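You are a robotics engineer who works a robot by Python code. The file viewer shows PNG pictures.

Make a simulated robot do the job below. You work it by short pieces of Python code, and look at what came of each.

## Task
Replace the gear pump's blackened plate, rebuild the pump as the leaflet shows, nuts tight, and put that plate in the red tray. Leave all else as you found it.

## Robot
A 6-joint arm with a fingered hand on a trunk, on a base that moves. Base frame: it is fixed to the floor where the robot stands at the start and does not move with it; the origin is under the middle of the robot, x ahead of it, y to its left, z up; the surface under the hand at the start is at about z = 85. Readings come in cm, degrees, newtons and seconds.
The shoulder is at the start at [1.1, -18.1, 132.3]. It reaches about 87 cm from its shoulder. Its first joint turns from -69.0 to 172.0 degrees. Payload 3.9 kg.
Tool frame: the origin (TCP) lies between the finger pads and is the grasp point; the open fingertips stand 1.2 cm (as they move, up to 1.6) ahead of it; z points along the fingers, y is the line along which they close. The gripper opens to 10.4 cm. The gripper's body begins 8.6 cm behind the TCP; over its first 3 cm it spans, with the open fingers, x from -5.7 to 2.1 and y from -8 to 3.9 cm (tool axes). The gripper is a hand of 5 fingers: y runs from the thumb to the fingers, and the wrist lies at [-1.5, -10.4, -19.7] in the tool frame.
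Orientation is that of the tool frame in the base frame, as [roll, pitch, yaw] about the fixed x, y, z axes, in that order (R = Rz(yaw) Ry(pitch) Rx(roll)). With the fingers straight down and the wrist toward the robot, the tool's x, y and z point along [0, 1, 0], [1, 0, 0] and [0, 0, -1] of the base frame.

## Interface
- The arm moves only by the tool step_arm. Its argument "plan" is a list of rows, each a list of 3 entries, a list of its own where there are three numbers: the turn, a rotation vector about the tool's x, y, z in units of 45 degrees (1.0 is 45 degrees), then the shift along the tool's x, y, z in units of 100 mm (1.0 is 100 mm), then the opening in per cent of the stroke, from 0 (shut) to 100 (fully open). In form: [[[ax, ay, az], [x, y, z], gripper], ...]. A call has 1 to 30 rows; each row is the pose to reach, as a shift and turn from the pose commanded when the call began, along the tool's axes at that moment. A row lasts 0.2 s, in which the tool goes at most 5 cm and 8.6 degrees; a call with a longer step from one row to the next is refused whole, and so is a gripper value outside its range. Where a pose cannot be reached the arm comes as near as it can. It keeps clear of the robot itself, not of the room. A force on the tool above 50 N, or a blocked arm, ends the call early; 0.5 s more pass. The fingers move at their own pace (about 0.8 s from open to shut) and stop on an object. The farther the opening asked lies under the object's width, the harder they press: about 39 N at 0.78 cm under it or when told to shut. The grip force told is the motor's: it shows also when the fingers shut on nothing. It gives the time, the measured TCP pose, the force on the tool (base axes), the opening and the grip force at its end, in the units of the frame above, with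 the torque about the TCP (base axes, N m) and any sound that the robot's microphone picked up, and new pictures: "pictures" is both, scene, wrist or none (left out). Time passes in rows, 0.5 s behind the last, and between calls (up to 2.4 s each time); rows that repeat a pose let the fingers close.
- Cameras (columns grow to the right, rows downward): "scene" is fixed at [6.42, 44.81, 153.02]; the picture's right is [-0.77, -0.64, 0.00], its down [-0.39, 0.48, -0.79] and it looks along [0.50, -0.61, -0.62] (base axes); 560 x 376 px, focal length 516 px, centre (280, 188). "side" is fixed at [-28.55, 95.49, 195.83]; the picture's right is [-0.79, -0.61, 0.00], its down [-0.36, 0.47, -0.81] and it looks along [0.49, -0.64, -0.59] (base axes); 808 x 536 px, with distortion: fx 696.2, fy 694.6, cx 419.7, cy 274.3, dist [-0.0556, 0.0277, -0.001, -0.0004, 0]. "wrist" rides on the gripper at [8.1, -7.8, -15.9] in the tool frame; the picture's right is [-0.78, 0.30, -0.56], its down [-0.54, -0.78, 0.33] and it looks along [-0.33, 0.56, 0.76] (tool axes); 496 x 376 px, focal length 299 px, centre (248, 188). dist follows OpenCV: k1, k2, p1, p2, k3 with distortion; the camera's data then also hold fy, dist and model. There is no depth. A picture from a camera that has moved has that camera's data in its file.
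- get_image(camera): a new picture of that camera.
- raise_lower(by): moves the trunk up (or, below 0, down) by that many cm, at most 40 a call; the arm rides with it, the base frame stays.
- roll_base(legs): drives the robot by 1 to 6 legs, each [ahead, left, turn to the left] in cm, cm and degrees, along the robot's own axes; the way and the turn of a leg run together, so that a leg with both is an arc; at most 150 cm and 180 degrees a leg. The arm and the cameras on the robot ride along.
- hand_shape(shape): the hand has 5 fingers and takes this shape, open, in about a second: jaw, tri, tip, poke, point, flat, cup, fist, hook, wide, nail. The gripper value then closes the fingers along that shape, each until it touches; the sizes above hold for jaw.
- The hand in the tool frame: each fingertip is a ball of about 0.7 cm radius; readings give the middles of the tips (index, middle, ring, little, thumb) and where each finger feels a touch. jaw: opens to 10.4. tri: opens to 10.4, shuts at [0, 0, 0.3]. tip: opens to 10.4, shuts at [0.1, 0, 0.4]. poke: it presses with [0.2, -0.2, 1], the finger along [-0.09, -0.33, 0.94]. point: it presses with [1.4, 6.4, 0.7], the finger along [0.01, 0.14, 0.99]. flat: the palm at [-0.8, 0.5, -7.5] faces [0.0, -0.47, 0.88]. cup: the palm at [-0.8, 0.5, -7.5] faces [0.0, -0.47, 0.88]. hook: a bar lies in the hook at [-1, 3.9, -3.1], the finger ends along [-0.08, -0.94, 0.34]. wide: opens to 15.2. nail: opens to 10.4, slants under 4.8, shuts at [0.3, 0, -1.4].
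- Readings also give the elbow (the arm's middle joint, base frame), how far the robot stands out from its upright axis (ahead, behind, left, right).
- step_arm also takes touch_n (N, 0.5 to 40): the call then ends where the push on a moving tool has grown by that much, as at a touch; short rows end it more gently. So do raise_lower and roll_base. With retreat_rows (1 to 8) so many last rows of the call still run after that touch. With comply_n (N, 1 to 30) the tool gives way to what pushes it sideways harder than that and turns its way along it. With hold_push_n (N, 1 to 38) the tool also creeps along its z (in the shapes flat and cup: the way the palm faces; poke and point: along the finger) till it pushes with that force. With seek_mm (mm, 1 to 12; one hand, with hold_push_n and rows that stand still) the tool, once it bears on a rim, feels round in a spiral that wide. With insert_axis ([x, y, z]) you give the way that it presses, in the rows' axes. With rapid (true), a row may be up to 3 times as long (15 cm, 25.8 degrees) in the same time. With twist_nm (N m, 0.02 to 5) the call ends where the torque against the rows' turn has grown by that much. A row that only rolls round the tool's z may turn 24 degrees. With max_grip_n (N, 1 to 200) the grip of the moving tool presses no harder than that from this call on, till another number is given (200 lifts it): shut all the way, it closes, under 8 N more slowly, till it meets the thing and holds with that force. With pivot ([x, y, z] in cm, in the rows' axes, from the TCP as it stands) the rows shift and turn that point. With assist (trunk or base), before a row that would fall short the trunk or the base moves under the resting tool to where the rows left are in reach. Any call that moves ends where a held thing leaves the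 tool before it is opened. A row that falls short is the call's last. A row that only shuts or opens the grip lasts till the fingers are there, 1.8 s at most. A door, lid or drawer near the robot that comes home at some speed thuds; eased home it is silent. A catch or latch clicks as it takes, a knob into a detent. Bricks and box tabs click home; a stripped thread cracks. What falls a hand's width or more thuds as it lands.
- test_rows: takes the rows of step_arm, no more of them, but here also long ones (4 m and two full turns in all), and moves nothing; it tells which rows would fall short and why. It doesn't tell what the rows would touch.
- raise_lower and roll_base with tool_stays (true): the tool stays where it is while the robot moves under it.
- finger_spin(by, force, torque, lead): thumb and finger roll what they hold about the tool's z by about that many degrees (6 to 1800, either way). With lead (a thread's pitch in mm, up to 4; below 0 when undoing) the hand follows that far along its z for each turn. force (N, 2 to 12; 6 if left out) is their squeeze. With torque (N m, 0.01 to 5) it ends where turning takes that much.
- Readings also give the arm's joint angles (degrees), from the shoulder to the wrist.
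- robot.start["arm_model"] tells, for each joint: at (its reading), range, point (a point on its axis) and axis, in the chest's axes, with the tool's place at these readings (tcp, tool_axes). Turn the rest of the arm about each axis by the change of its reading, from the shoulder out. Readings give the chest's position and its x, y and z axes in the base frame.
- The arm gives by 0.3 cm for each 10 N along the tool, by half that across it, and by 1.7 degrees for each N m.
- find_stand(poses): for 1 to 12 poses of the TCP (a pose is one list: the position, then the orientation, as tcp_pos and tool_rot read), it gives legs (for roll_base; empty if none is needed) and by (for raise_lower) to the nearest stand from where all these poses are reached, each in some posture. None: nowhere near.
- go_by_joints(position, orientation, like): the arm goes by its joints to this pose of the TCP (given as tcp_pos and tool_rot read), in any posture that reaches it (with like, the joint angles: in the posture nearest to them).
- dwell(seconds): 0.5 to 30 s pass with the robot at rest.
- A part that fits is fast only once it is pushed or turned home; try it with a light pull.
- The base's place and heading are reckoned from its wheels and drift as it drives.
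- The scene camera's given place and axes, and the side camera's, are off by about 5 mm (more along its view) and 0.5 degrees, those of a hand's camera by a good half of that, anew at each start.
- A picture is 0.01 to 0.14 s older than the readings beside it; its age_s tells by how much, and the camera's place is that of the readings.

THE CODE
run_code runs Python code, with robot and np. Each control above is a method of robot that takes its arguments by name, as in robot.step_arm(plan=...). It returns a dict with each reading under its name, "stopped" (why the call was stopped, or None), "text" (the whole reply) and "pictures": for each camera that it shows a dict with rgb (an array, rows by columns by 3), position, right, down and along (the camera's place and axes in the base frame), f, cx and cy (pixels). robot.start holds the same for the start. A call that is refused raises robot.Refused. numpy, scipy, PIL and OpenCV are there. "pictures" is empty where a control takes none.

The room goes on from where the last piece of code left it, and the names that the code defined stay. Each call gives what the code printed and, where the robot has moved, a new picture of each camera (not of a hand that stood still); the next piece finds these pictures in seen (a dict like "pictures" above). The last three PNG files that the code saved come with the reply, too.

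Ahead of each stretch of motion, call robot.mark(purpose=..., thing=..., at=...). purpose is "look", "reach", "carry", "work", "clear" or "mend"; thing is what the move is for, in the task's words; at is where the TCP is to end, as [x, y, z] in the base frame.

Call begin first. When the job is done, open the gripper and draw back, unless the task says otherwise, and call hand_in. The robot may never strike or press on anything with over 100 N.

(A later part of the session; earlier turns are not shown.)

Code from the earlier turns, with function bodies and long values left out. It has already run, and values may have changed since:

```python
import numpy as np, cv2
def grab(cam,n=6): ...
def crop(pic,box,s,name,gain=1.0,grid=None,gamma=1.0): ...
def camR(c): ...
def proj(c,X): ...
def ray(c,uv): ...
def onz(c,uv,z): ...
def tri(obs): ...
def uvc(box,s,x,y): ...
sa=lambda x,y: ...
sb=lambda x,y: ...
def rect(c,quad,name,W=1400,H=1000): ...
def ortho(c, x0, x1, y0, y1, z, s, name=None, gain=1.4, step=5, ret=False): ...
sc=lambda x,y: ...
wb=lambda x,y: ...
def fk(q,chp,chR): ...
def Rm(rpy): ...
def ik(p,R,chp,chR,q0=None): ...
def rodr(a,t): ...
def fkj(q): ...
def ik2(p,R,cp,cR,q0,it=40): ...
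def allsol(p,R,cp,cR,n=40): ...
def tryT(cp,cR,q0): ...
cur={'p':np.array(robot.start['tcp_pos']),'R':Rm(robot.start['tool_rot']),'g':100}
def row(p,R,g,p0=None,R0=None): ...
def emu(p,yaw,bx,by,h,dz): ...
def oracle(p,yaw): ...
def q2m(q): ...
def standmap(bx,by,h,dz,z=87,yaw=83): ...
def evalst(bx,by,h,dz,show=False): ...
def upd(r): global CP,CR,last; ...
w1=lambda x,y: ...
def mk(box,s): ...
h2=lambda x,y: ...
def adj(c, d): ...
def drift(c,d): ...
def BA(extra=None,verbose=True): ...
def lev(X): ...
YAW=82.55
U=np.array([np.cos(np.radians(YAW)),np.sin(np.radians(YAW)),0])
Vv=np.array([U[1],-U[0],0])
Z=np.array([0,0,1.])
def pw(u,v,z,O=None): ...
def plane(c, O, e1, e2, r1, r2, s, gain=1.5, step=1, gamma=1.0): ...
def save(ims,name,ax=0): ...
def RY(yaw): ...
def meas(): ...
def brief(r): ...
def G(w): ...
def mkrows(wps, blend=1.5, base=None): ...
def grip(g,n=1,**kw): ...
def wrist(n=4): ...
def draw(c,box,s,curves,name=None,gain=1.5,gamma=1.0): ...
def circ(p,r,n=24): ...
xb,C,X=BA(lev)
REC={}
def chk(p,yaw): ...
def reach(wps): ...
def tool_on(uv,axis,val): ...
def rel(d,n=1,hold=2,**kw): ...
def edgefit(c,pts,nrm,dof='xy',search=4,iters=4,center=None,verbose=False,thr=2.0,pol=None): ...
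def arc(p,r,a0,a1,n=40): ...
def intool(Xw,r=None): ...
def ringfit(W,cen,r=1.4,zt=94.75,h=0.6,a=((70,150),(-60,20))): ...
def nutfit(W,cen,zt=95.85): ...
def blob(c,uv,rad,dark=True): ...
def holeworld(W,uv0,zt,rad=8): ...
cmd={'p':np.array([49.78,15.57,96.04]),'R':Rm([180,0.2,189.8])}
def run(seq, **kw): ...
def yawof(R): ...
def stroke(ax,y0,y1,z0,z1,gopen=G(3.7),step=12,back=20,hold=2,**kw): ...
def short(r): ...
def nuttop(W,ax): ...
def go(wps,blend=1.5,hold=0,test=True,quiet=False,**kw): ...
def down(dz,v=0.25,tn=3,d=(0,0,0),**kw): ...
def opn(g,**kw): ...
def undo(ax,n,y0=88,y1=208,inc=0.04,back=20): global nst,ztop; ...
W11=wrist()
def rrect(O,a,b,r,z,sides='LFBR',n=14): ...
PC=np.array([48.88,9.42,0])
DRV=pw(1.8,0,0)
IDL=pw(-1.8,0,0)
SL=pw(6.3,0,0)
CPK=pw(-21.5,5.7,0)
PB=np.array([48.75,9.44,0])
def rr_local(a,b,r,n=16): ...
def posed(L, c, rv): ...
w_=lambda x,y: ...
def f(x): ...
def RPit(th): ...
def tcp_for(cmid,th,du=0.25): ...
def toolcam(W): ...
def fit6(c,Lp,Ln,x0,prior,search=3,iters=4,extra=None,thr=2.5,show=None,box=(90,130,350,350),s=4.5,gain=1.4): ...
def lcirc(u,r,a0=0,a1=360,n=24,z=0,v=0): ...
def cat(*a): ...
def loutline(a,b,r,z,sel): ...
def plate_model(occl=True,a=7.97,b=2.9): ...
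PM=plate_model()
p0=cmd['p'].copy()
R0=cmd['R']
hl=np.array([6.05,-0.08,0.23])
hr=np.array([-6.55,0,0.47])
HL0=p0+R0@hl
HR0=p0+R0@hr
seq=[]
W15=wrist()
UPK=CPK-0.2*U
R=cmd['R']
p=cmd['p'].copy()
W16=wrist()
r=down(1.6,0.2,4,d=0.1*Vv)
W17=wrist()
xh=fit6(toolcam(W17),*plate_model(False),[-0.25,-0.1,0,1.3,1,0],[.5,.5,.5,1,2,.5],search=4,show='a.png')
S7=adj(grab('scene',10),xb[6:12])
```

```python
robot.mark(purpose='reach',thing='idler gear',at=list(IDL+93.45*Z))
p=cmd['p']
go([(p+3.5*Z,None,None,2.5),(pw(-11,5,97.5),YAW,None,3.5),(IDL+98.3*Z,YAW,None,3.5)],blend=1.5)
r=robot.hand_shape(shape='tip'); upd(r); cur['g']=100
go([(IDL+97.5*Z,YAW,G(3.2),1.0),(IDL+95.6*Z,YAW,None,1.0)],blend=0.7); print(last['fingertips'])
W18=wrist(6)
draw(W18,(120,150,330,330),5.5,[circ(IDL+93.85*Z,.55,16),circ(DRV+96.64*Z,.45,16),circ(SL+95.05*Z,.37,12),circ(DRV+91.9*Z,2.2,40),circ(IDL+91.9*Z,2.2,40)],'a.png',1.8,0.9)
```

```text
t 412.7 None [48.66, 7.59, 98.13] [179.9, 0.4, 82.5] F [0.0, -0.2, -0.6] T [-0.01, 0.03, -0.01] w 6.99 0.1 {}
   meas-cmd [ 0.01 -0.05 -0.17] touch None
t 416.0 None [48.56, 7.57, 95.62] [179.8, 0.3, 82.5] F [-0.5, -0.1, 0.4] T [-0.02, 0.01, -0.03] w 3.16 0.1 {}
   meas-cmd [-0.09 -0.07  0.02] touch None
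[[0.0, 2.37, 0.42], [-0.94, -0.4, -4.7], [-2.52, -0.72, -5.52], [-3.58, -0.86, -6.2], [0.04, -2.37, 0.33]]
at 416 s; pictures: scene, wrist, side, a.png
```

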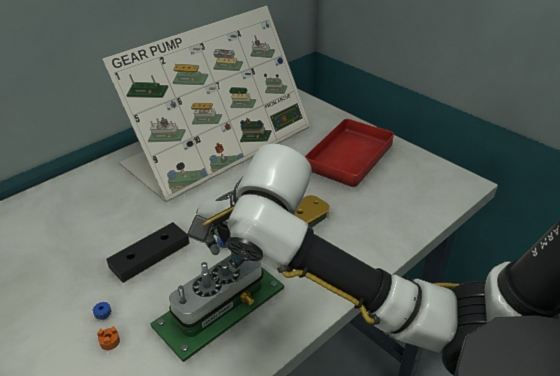

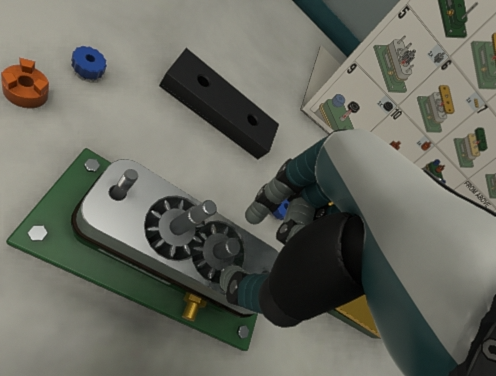

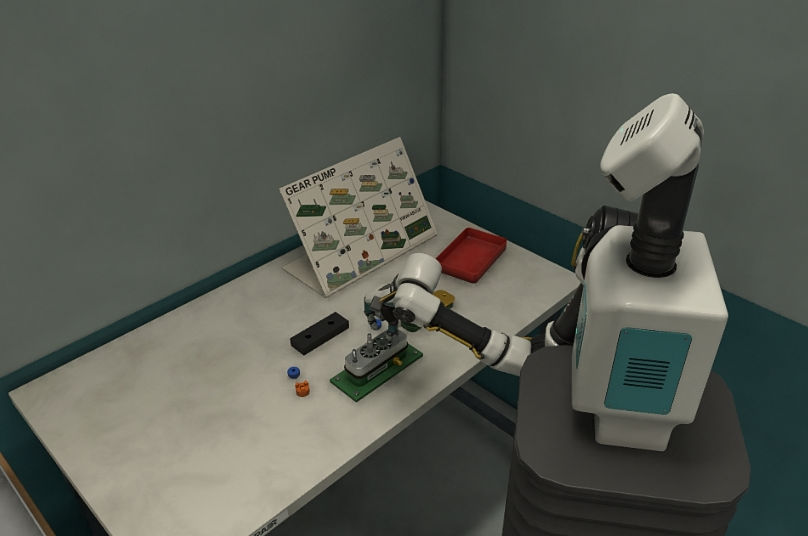

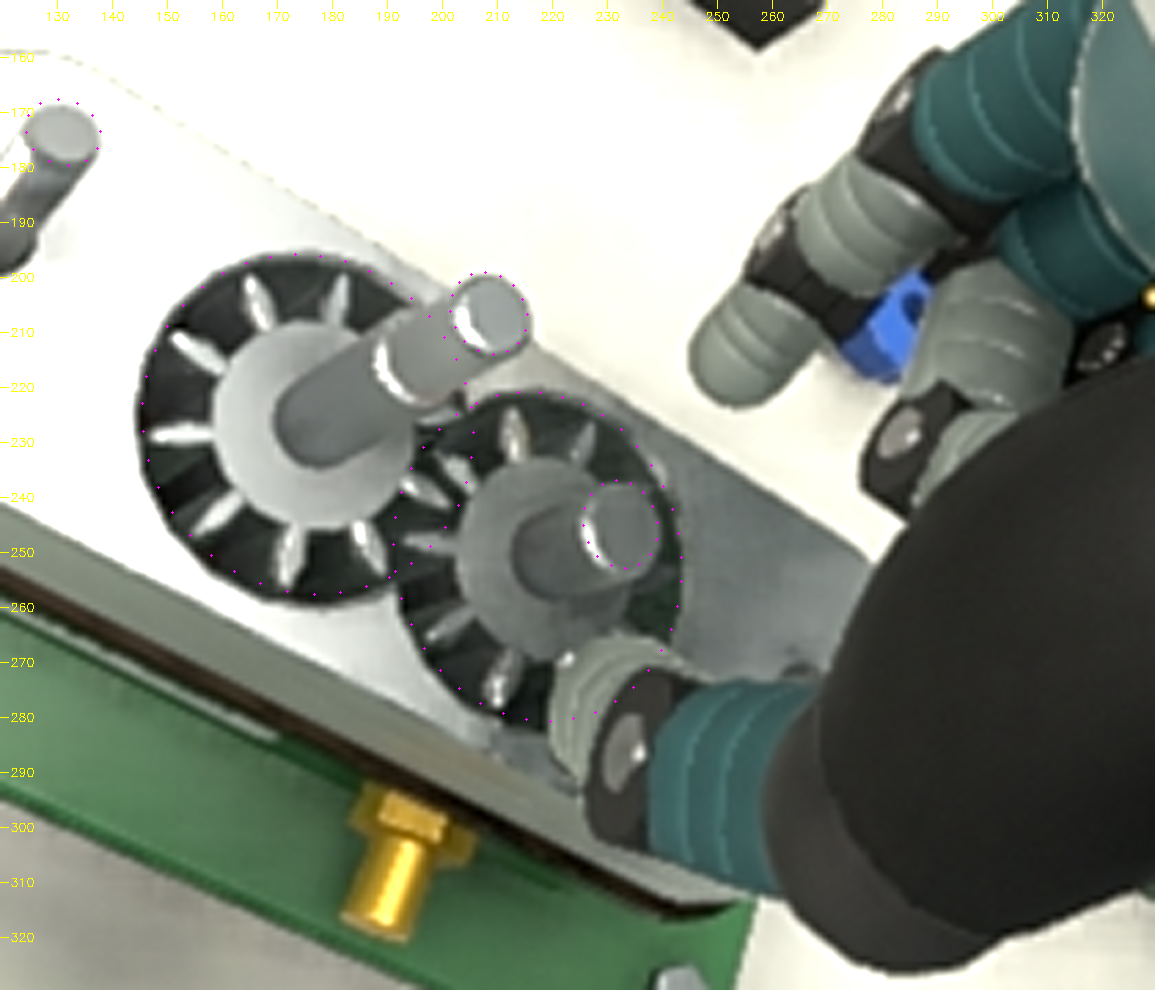

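```python
go([(IDL+93.5*Z+0.06*U+0.08*Vv,YAW,G(2.2),0.9)],blend=0.5)
r=run([(cmd['p'],cmd['R'],0)]*3,max_grip_n=10); short(r); print(r.get('touch'),r['fingertips'])
Wg0=wrist(); REC['idl_pump']=dict(p=cmd['p'].copy(),meas=last['tcp_pos'])
robot.mark(purpose='carry',thing='idler gear',at=[66.5,5.7,91.5])
p=cmd['p'].copy()
go([(p+1.2*Z,None,None,0.4)],blend=0.5,hold=2,touch_n=8)
Wg1=wrist()
save([crop(Wg0,(170,170,310,310),4.5,None,1.6,10),crop(Wg1,(170,170,310,310),4.5,None,1.6,10)],'a.png',1)
```

```text
t 417.3 None [48.66, 7.62, 93.36] [179.9, 0.5, 82.5] F [-0.2, 0.3, -0.5] T [0.01, -0.01, -0.03] w 2.06 0.0 {}
   meas-cmd [-0.07 -0.06 -0.14] touch None
t 419.2 None [48.67, 7.65, 93.34] [179.9, 0.5, 82.5] F [0.24, -0.34, 0.23] T [0.02, -0.01, -0.02] w 0.88 10.0 {}
[[0.01, 0.62, 0.35], None, None, None, [-0.09, -0.63, 0.33]] [[0.11, 0.96, 0.38], [-0.85, -0.25, -5.65], [-2.48, -0.59, -6.43], [-3.66, -0.53, -6.91], [-0.02, -1.14, 0.34]]
t 420.6 None [48.64, 7.62, 94.46] [179.9, 0.3, 82.5] F [0.52, -0.45, -2.03] T [-0.01, -0.04, -0.02] w 0.88 10.1 {}
   meas-cmd [-0.09 -0.06 -0.24] touch [[0.14, 0.6, 0.41], None, None, None, [0.09, -0.65, 0.26]]
at 421 s; pictures: scene, wrist, side, a.png
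```

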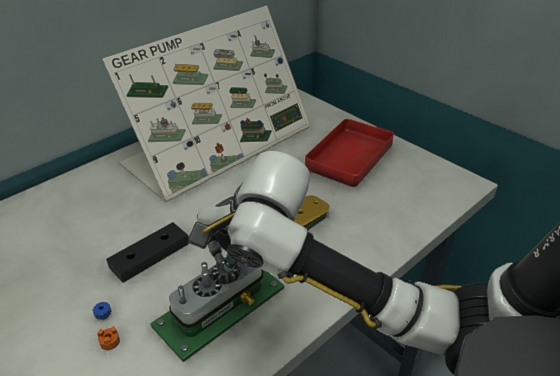

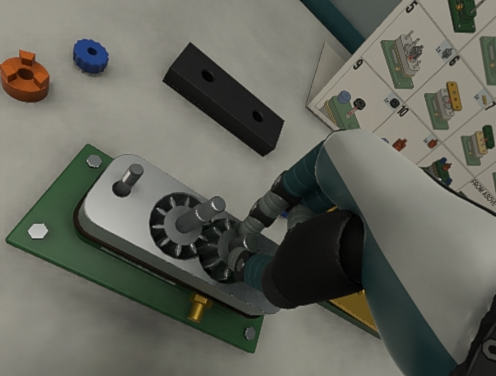

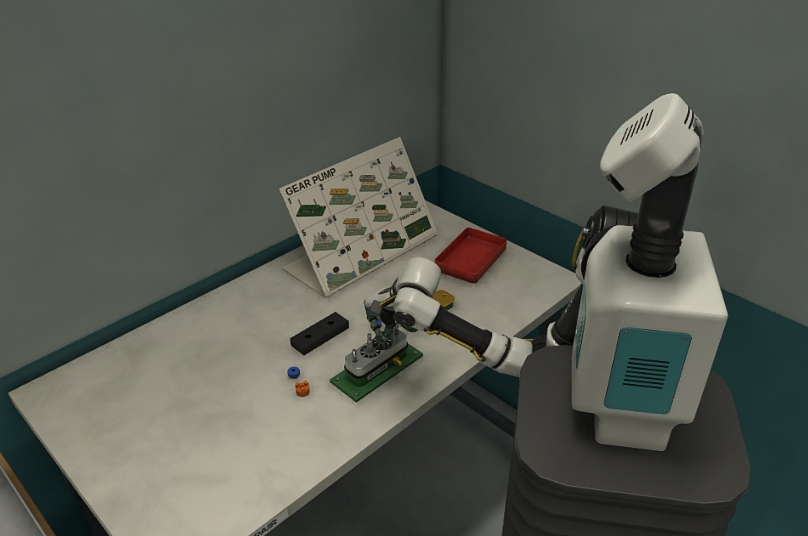

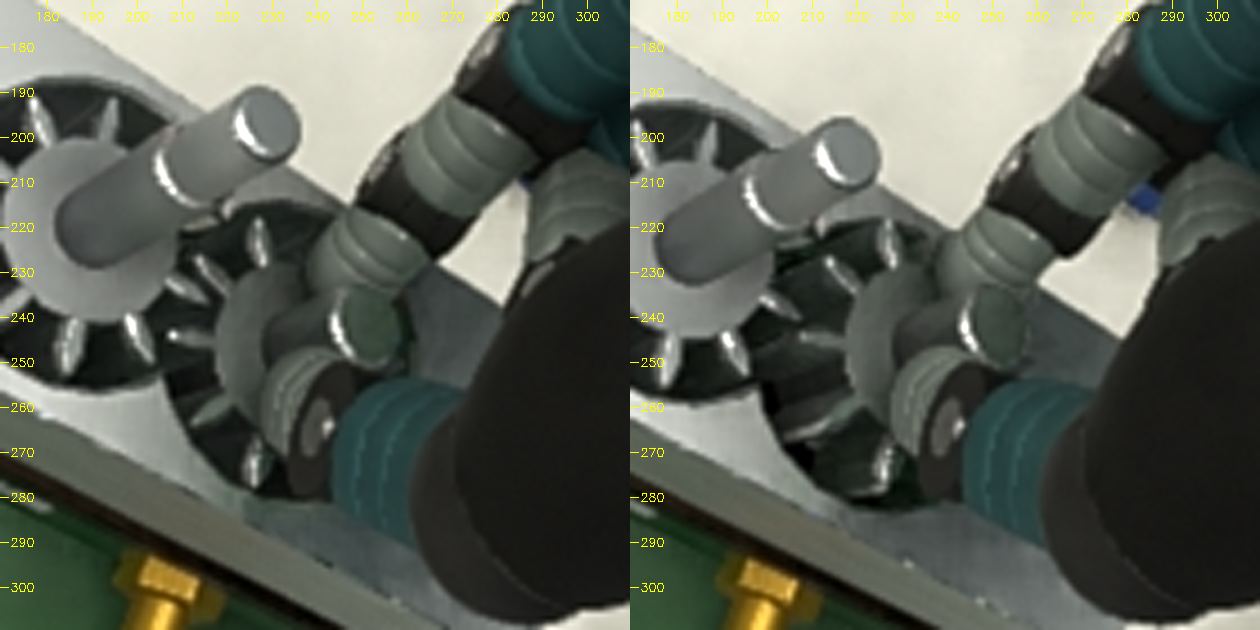

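```python
p=cmd['p'].copy()
go([(np.r_[p[:2],99.3],None,None,0.55)],blend=1,touch_n=8)
Wg2=wrist(6); S8=adj(grab('scene',8),xb[6:12])
crop(Wg2,(150,180,310,320),7,'a.png',1.9,10,0.8)
save([plane(S8,pw(0,0,0,PB),U,Z,(5,-7),(101,90),70,1.8)],'b.png')
```

```text
t 423.2 None [48.75, 7.67, 99.21] [179.9, 0.3, 82.5] F [-0.2, -0.3, -2.4] T [-0.01, 0.05, 0.0] w 0.85 10.1 {}
   meas-cmd [ 0.02 -0.01 -0.09] touch [[0.07, 0.56, 0.41], None, None, None, [0.0, -0.61, 0.35]]
at 423 s; pictures: scene, wrist, side, a.png, b.png
```

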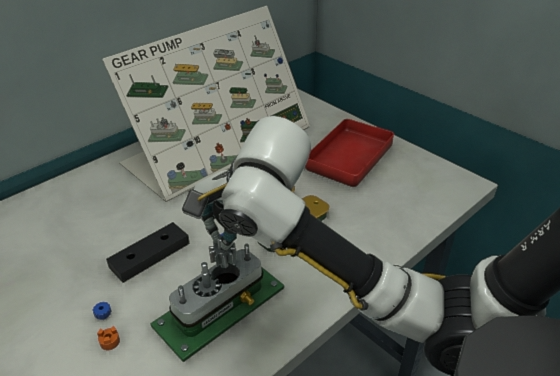

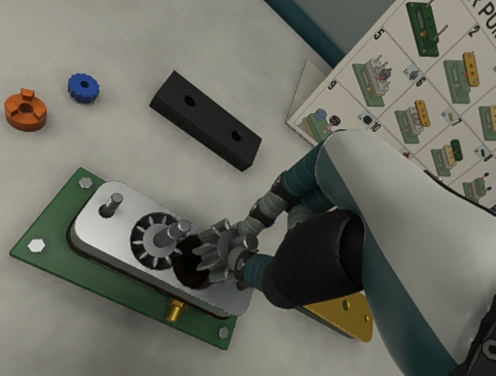

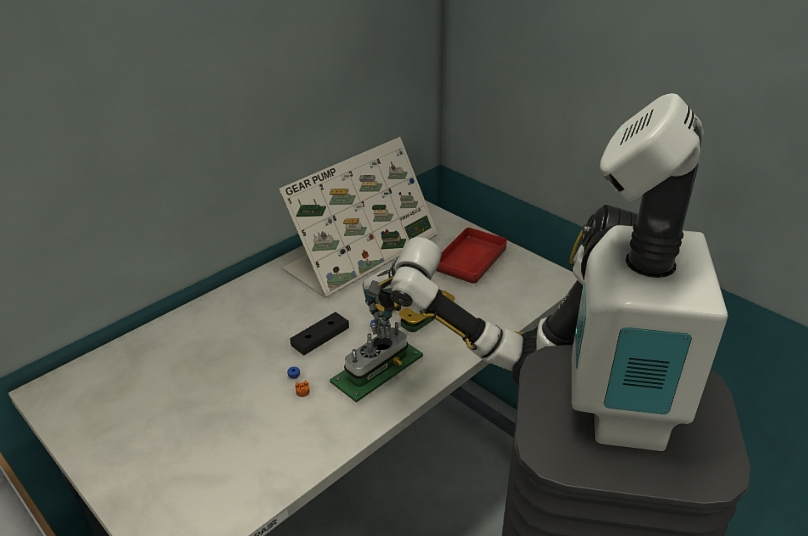

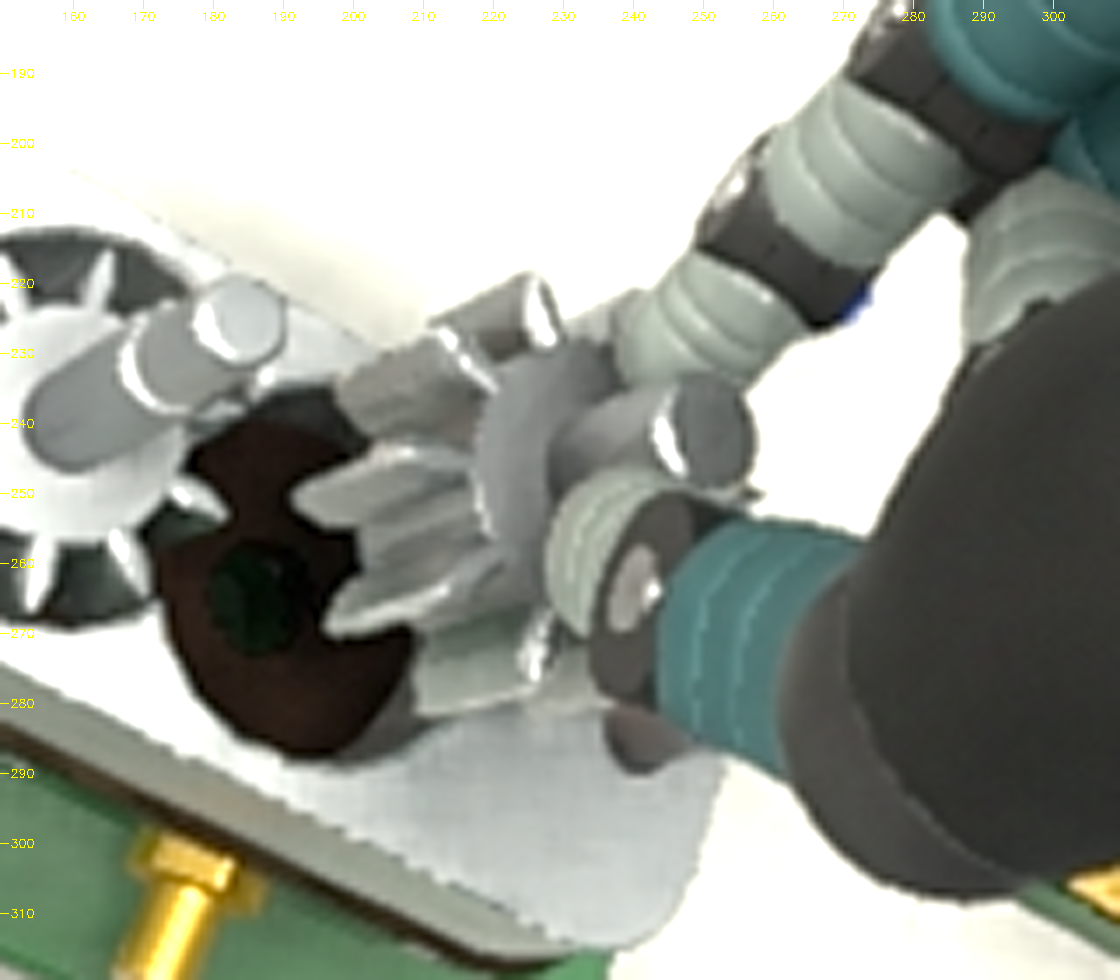

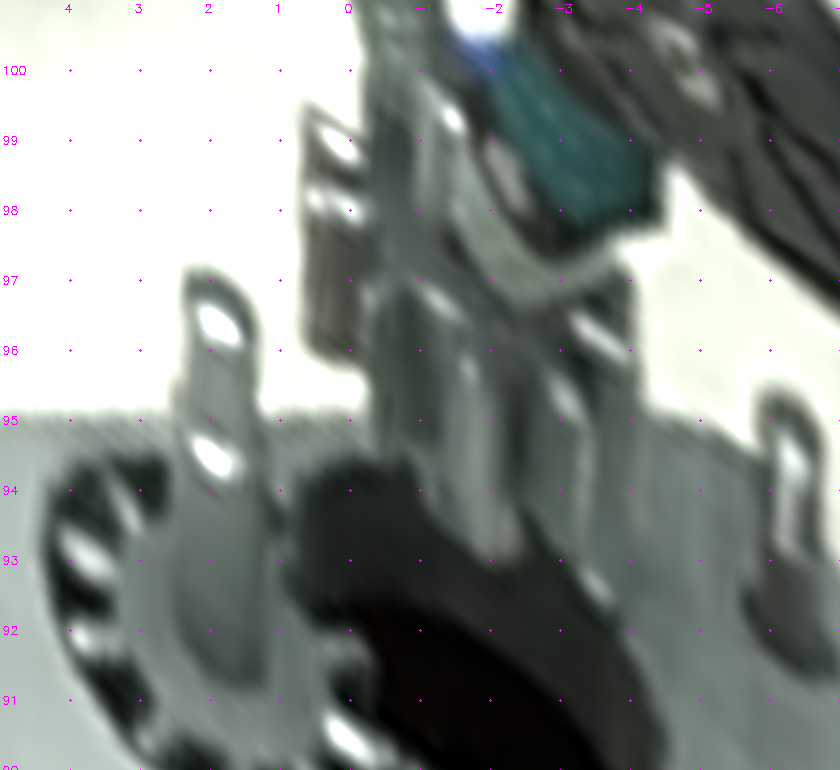

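```python
HL=np.array([67.35,12.67,87.5]); HR=np.array([66.43,5.71,87.5])
for W in (W18,Wg0,Wg2,W11):
    a=onz(W,blob(W,proj(W,HL)[0],7),87.5); b=onz(W,blob(W,proj(W,HR)[0],7),87.5); print(a,b)
go([([58,6.6,98.8],None,None,2.5),([66.5,5.7,97],None,None,2.5),([66.5,5.7,94.4],None,None,1.2)],blend=2)
Wg3=wrist(6)
a=onz(Wg3,blob(Wg3,proj(Wg3,HL)[0],10),87.5); print(a)
draw(Wg3,(90,160,300,320),5.5,[circ(HL,.7,16),circ(HR,.7,16),circ(np.array(last['tcp_pos'])-5.85*Z,.55,16)],'a.png',2.2,0.8)
```

```text
[67.38 12.59 87.5 ] [66.5   5.61 87.5 ]
[67.48 12.61 87.5 ] [66.6   5.62 87.5 ]
[67.23 12.75 87.5 ] [66.34  5.81 87.5 ]
[67.47 12.71 87.5 ] [66.57  5.73 87.5 ]
t 426.9 None [66.39, 5.61, 94.26] [180.0, 0.2, 82.5] F [0.4, 0.2, -2.1] T [0.01, -0.01, 0.04] w 0.81 10.1 {}
   meas-cmd [-0.11 -0.09 -0.14] touch [[0.04, 0.67, 0.39], None, None, None, [0.02, -0.6, 0.28]]
[67.76 12.63 87.5 ]
at 427 s; pictures: scene, wrist, side, a.png
```

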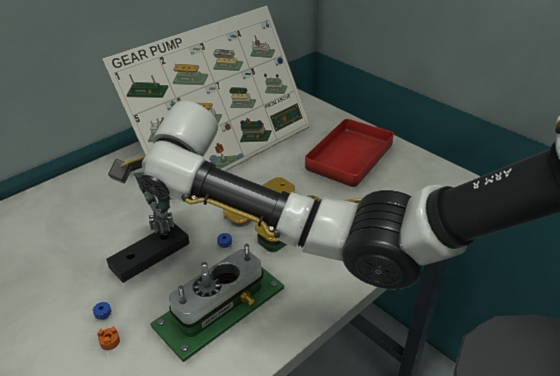

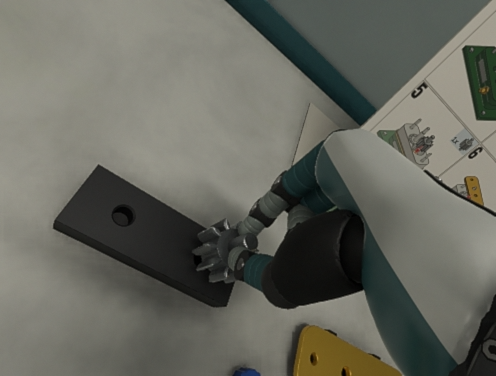

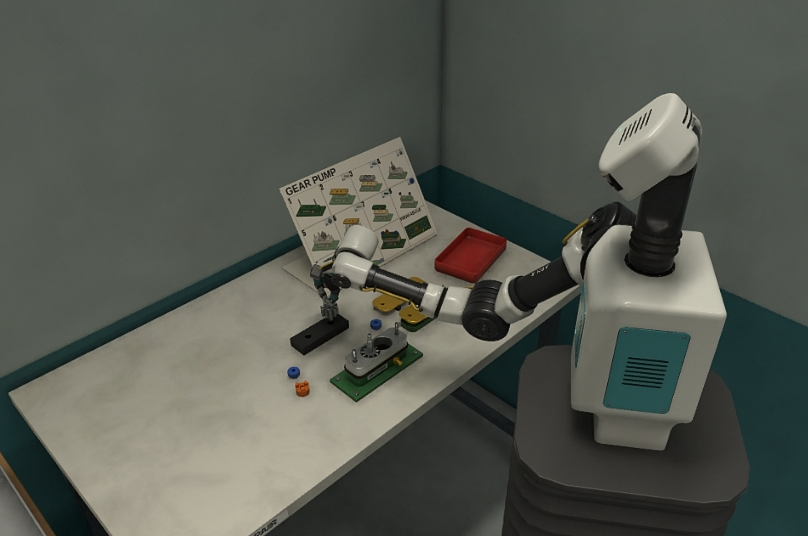

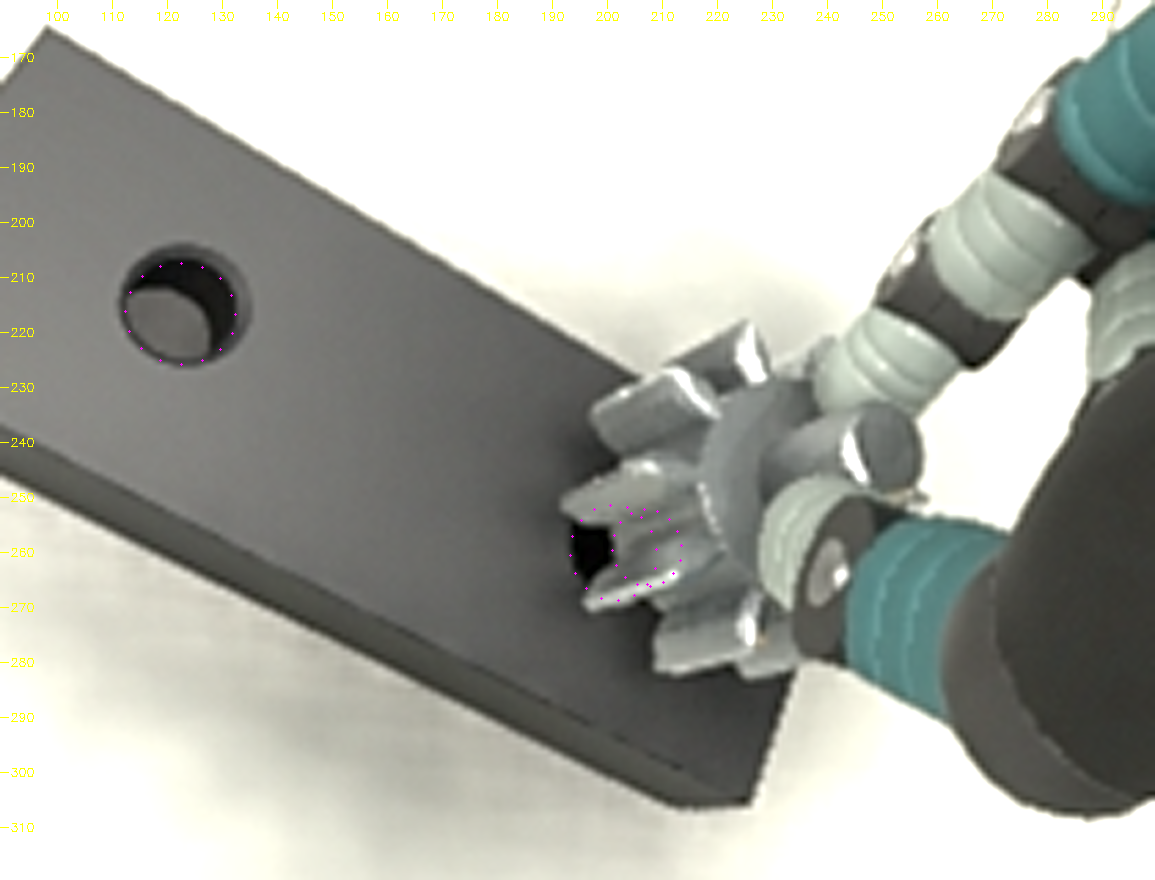

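```python
r=down(3.8,0.3,3.5,d=[0.16,0.08,0])
Wg4=wrist(); crop(Wg4,(170,190,310,310),6,'a.png',2.0,10,0.8)
```

```text
t 429.9 stopped in row 13: the force on the tool changed by as much as was asked; the commanded pose now lies on the row's line, as far along as the tool got [66.69, 5.79, 91.45] [180.0, 0.1, 82.5] F [-0.1, -0.3, -0.1] T [0.0, -0.02, -0.02] w 0.79 9.6 {}
   touch [[0.14, 0.62, 0.37], None, None, None, [-0.05, -0.62, 0.26]]
at 430 s; pictures: scene, wrist, side, a.png
```

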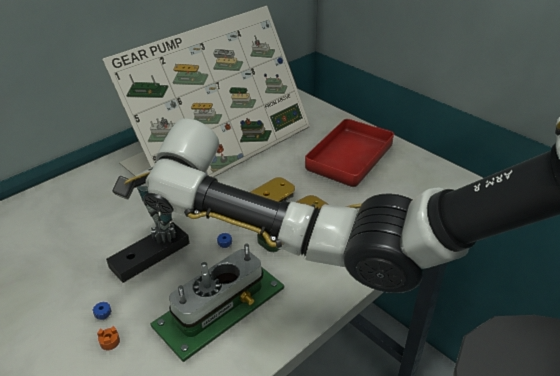

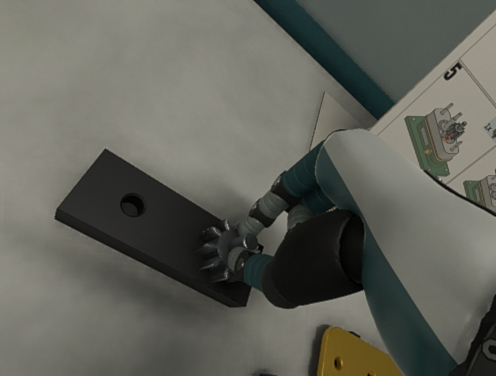

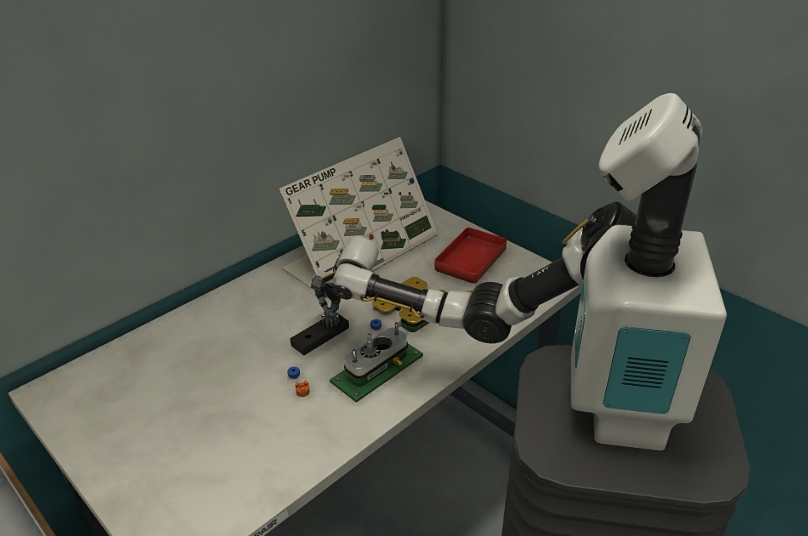

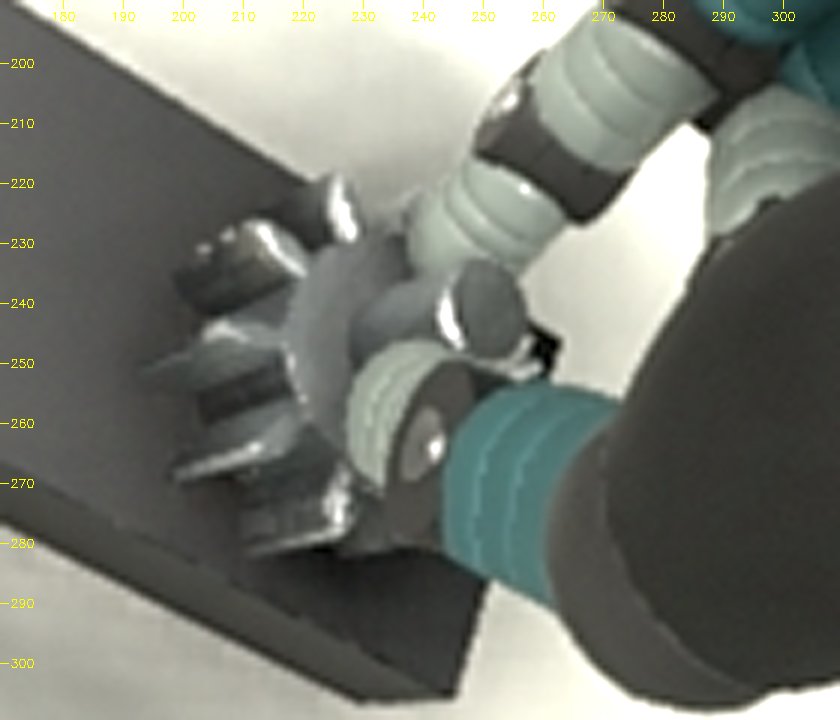

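```python
REC['idl_park']=dict(p=cmd['p'].copy(),meas=last['tcp_pos'])
robot.mark(purpose='clear',thing='idler gear',at=[66.6,5.8,95])
opn(G(2.8)); REC['idl_park']['W']=wrist()
robot.mark(purpose='reach',thing='drive gear',at=list(DRV+94.5*Z))
p=cmd['p']
go([(p+3.2*Z,None,None,2.0),([57,9,99],YAW,None,3.5),(DRV+99.2*Z,YAW,None,3.0),(DRV+96.5*Z,YAW,None,1.3)],blend=1.5)
W19=wrist(6)
draw(W19,(140,160,330,330),5.5,[circ(DRV+96.64*Z,.45,16),circ(SL+95.05*Z,.37,12),circ(DRV+91.9*Z,2.2,40)],'a.png',1.6,0.9)
```

```text
t 431.5 None [66.68, 5.74, 91.44] [180.0, 0.2, 82.5] F [0.11, 0.03, -0.22] T [0.04, -0.04, -0.01] w 2.85 0.0 {}
t 434.6 None [48.82, 11.26, 96.27] [180.0, 0.1, 82.5] F [0.2, 0.4, 0.3] T [0.0, 0.0, 0.0] w 2.85 0.0 {}
   meas-cmd [-0.29  0.06 -0.23] touch None
at 435 s; pictures: scene, wrist, side, a.png
```

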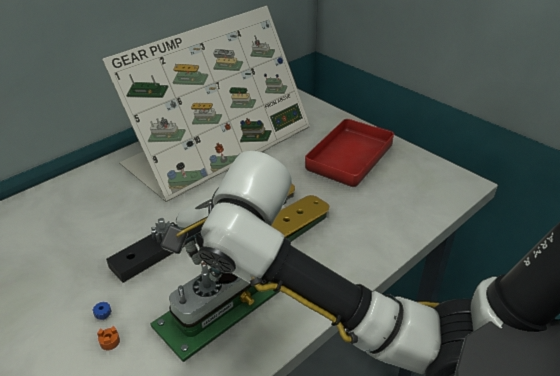

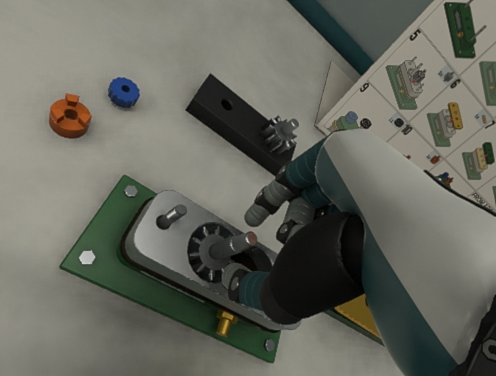

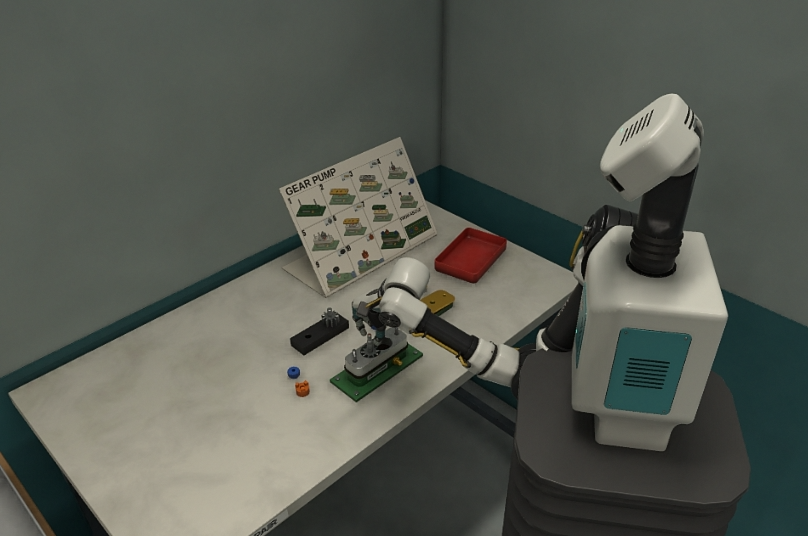

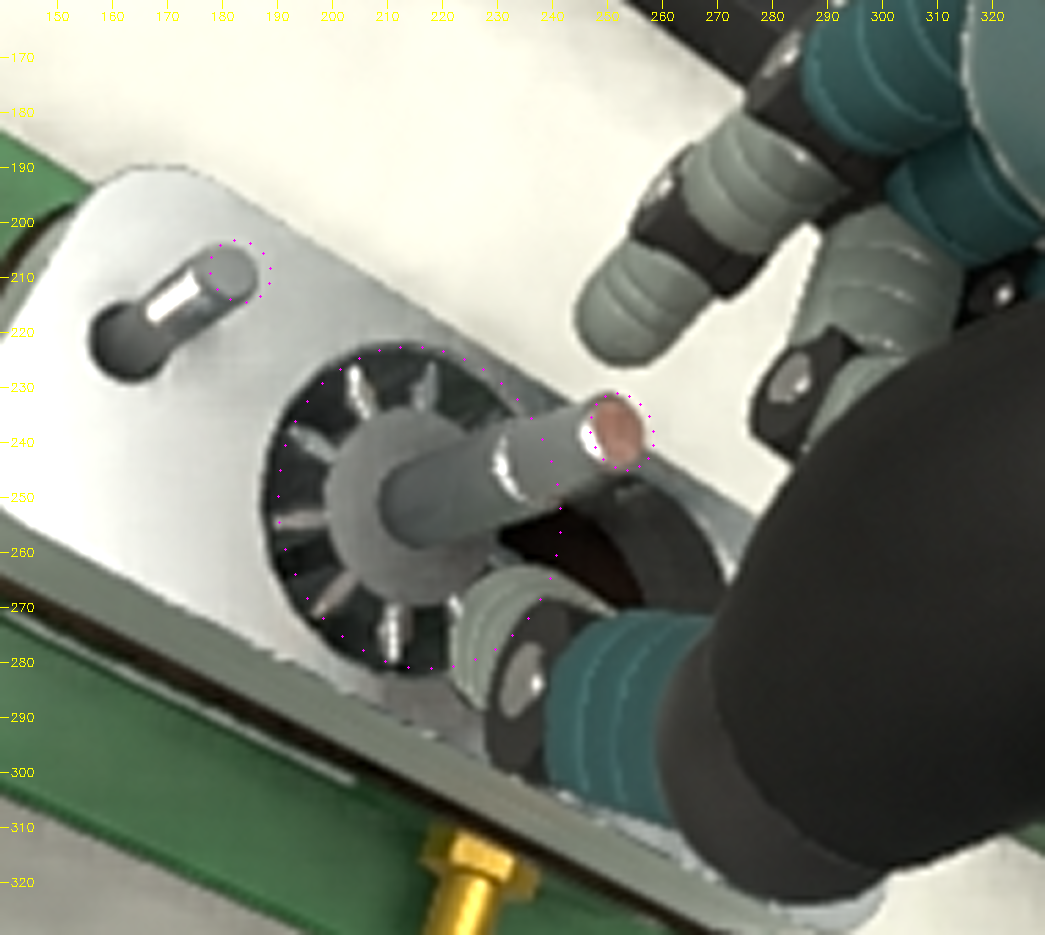

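```python
import inspect
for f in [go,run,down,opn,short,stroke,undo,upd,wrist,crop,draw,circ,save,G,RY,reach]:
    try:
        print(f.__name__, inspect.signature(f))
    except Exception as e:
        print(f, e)
print(cmd, cur)
print({k:(list(v.keys()) if isinstance(v,dict) else type(v)) for k,v in REC.items()})
print(last['text'] if 'text' in last else last)
W=wrist(3)
print(type(W), W.keys() if isinstance(W,dict) else '')
```

```text
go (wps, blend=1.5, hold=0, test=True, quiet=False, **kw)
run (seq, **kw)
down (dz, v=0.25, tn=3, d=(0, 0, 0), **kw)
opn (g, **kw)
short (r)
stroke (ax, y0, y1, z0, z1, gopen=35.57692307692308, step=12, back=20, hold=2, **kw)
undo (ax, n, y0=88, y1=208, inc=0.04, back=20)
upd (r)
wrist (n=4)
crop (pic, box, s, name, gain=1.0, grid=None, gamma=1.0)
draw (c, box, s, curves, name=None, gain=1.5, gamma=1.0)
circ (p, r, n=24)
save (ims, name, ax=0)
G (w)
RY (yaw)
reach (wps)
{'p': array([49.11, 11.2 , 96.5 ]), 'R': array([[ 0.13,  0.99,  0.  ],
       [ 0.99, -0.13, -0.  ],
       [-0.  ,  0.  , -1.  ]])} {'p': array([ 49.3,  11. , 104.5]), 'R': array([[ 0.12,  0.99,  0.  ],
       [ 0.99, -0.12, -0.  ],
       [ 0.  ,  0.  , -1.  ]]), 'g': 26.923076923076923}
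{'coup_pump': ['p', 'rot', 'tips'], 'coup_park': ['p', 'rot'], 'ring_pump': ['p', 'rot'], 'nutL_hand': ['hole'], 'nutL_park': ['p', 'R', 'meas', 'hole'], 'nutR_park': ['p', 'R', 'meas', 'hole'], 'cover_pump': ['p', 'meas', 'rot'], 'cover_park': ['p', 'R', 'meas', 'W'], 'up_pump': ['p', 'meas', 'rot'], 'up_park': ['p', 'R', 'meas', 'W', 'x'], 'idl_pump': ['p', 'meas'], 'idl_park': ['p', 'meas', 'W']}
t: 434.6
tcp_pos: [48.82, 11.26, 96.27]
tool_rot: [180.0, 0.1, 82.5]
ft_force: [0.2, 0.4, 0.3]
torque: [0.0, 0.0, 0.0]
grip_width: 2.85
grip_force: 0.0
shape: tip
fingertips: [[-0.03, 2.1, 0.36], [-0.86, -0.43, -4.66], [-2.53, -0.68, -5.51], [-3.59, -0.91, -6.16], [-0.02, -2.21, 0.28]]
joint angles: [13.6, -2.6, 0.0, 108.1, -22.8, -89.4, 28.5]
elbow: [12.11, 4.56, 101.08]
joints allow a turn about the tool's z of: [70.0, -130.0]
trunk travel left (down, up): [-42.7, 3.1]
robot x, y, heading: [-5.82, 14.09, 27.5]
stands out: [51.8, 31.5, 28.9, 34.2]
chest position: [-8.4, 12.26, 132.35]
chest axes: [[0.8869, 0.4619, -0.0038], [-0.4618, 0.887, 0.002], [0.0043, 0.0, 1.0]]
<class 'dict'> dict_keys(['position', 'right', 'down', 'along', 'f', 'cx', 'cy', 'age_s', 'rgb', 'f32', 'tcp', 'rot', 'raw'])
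at 435 s; pictures: none, as the robot has not moved
```

```python
S=adj(grab('scene',3),xb[6:12])
cur_c=[circ(DRV+96.64*Z,0.45),circ(DRV+94.7*Z,0.6),circ(DRV+92.0*Z,0.6)]
a=draw(W,(150,120,370,340),4,cur_c,'w.png')
b=crop(S,(140,180,300,330),6,'s.png',1.3)
print(DRV, IDL, U, Vv)
import types
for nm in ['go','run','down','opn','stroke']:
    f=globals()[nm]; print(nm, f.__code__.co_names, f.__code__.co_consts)
```

```text
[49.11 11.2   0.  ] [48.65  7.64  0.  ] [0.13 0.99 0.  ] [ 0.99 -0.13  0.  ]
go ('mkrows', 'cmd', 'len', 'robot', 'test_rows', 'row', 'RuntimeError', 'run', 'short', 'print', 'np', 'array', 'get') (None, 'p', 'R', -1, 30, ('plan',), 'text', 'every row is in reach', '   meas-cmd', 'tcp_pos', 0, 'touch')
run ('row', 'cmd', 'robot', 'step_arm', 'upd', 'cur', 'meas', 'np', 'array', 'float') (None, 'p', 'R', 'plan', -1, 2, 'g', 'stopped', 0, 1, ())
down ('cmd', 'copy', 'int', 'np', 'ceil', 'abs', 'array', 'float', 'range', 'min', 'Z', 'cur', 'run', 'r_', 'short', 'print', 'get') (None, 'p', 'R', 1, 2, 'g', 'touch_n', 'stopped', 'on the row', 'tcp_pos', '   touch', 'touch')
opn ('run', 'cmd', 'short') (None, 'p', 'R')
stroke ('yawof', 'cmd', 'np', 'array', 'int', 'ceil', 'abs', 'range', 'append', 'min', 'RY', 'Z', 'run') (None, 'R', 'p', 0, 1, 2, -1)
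at 435 s; pictures: w.png, s.png
```

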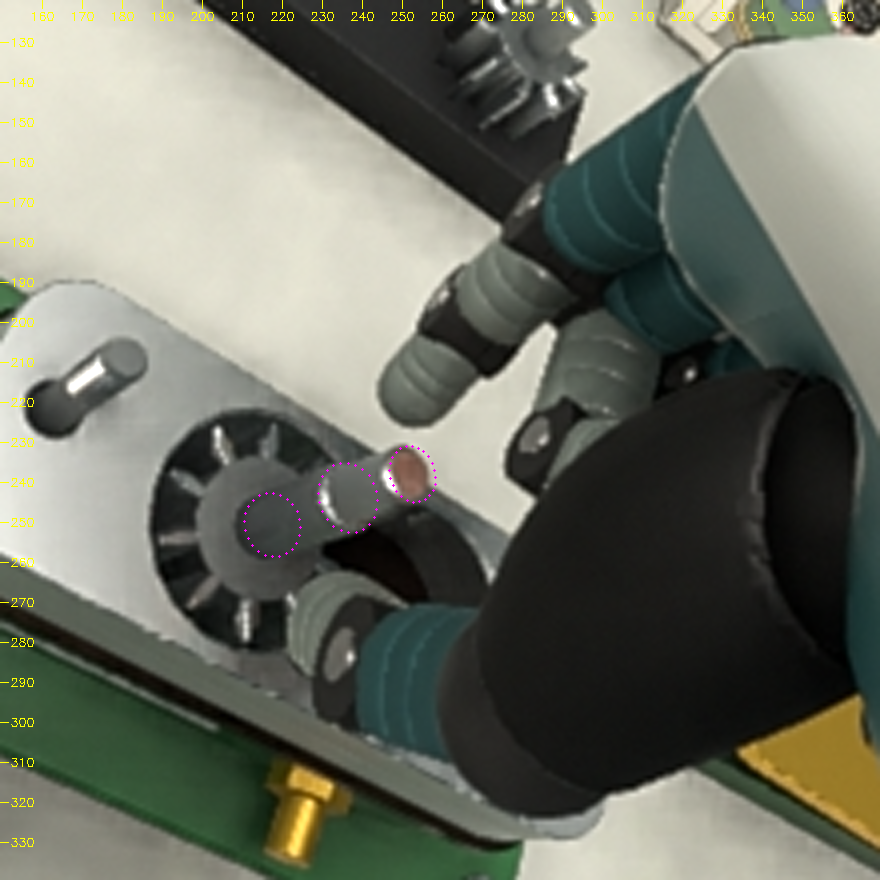

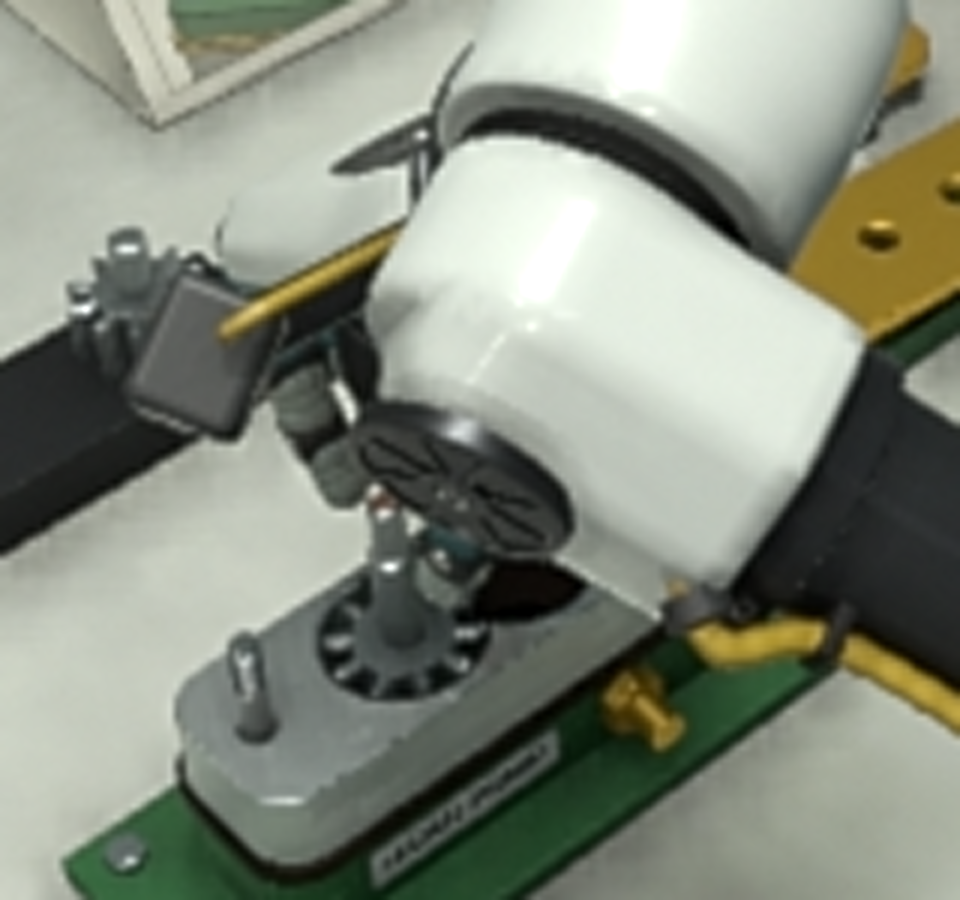

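```python
robot.mark(purpose='reach',thing='drive gear',at=list(DRV+94.5*Z))
r=down(1.85,0.4,3,d=0.24*Vv+0.05*U)
W=wrist(3)
a=draw(W,(150,120,370,340),4,cur_c,'w.png')
print(r['fingertips'], cmd['p'])
```

```text
t 436.3 None [49.25, 11.27, 94.38] [179.9, 0.1, 82.5] F [0.3, -0.2, -0.1] T [-0.01, 0.01, 0.04] w 2.85 0.0 {}
   touch None
[[-0.03, 2.1, 0.36], [-0.86, -0.43, -4.66], [-2.53, -0.68, -5.51], [-3.59, -0.91, -6.16], [-0.02, -2.21, 0.28]] [49.36 11.22 94.65]
at 436 s; pictures: scene, wrist, side, w.png
```

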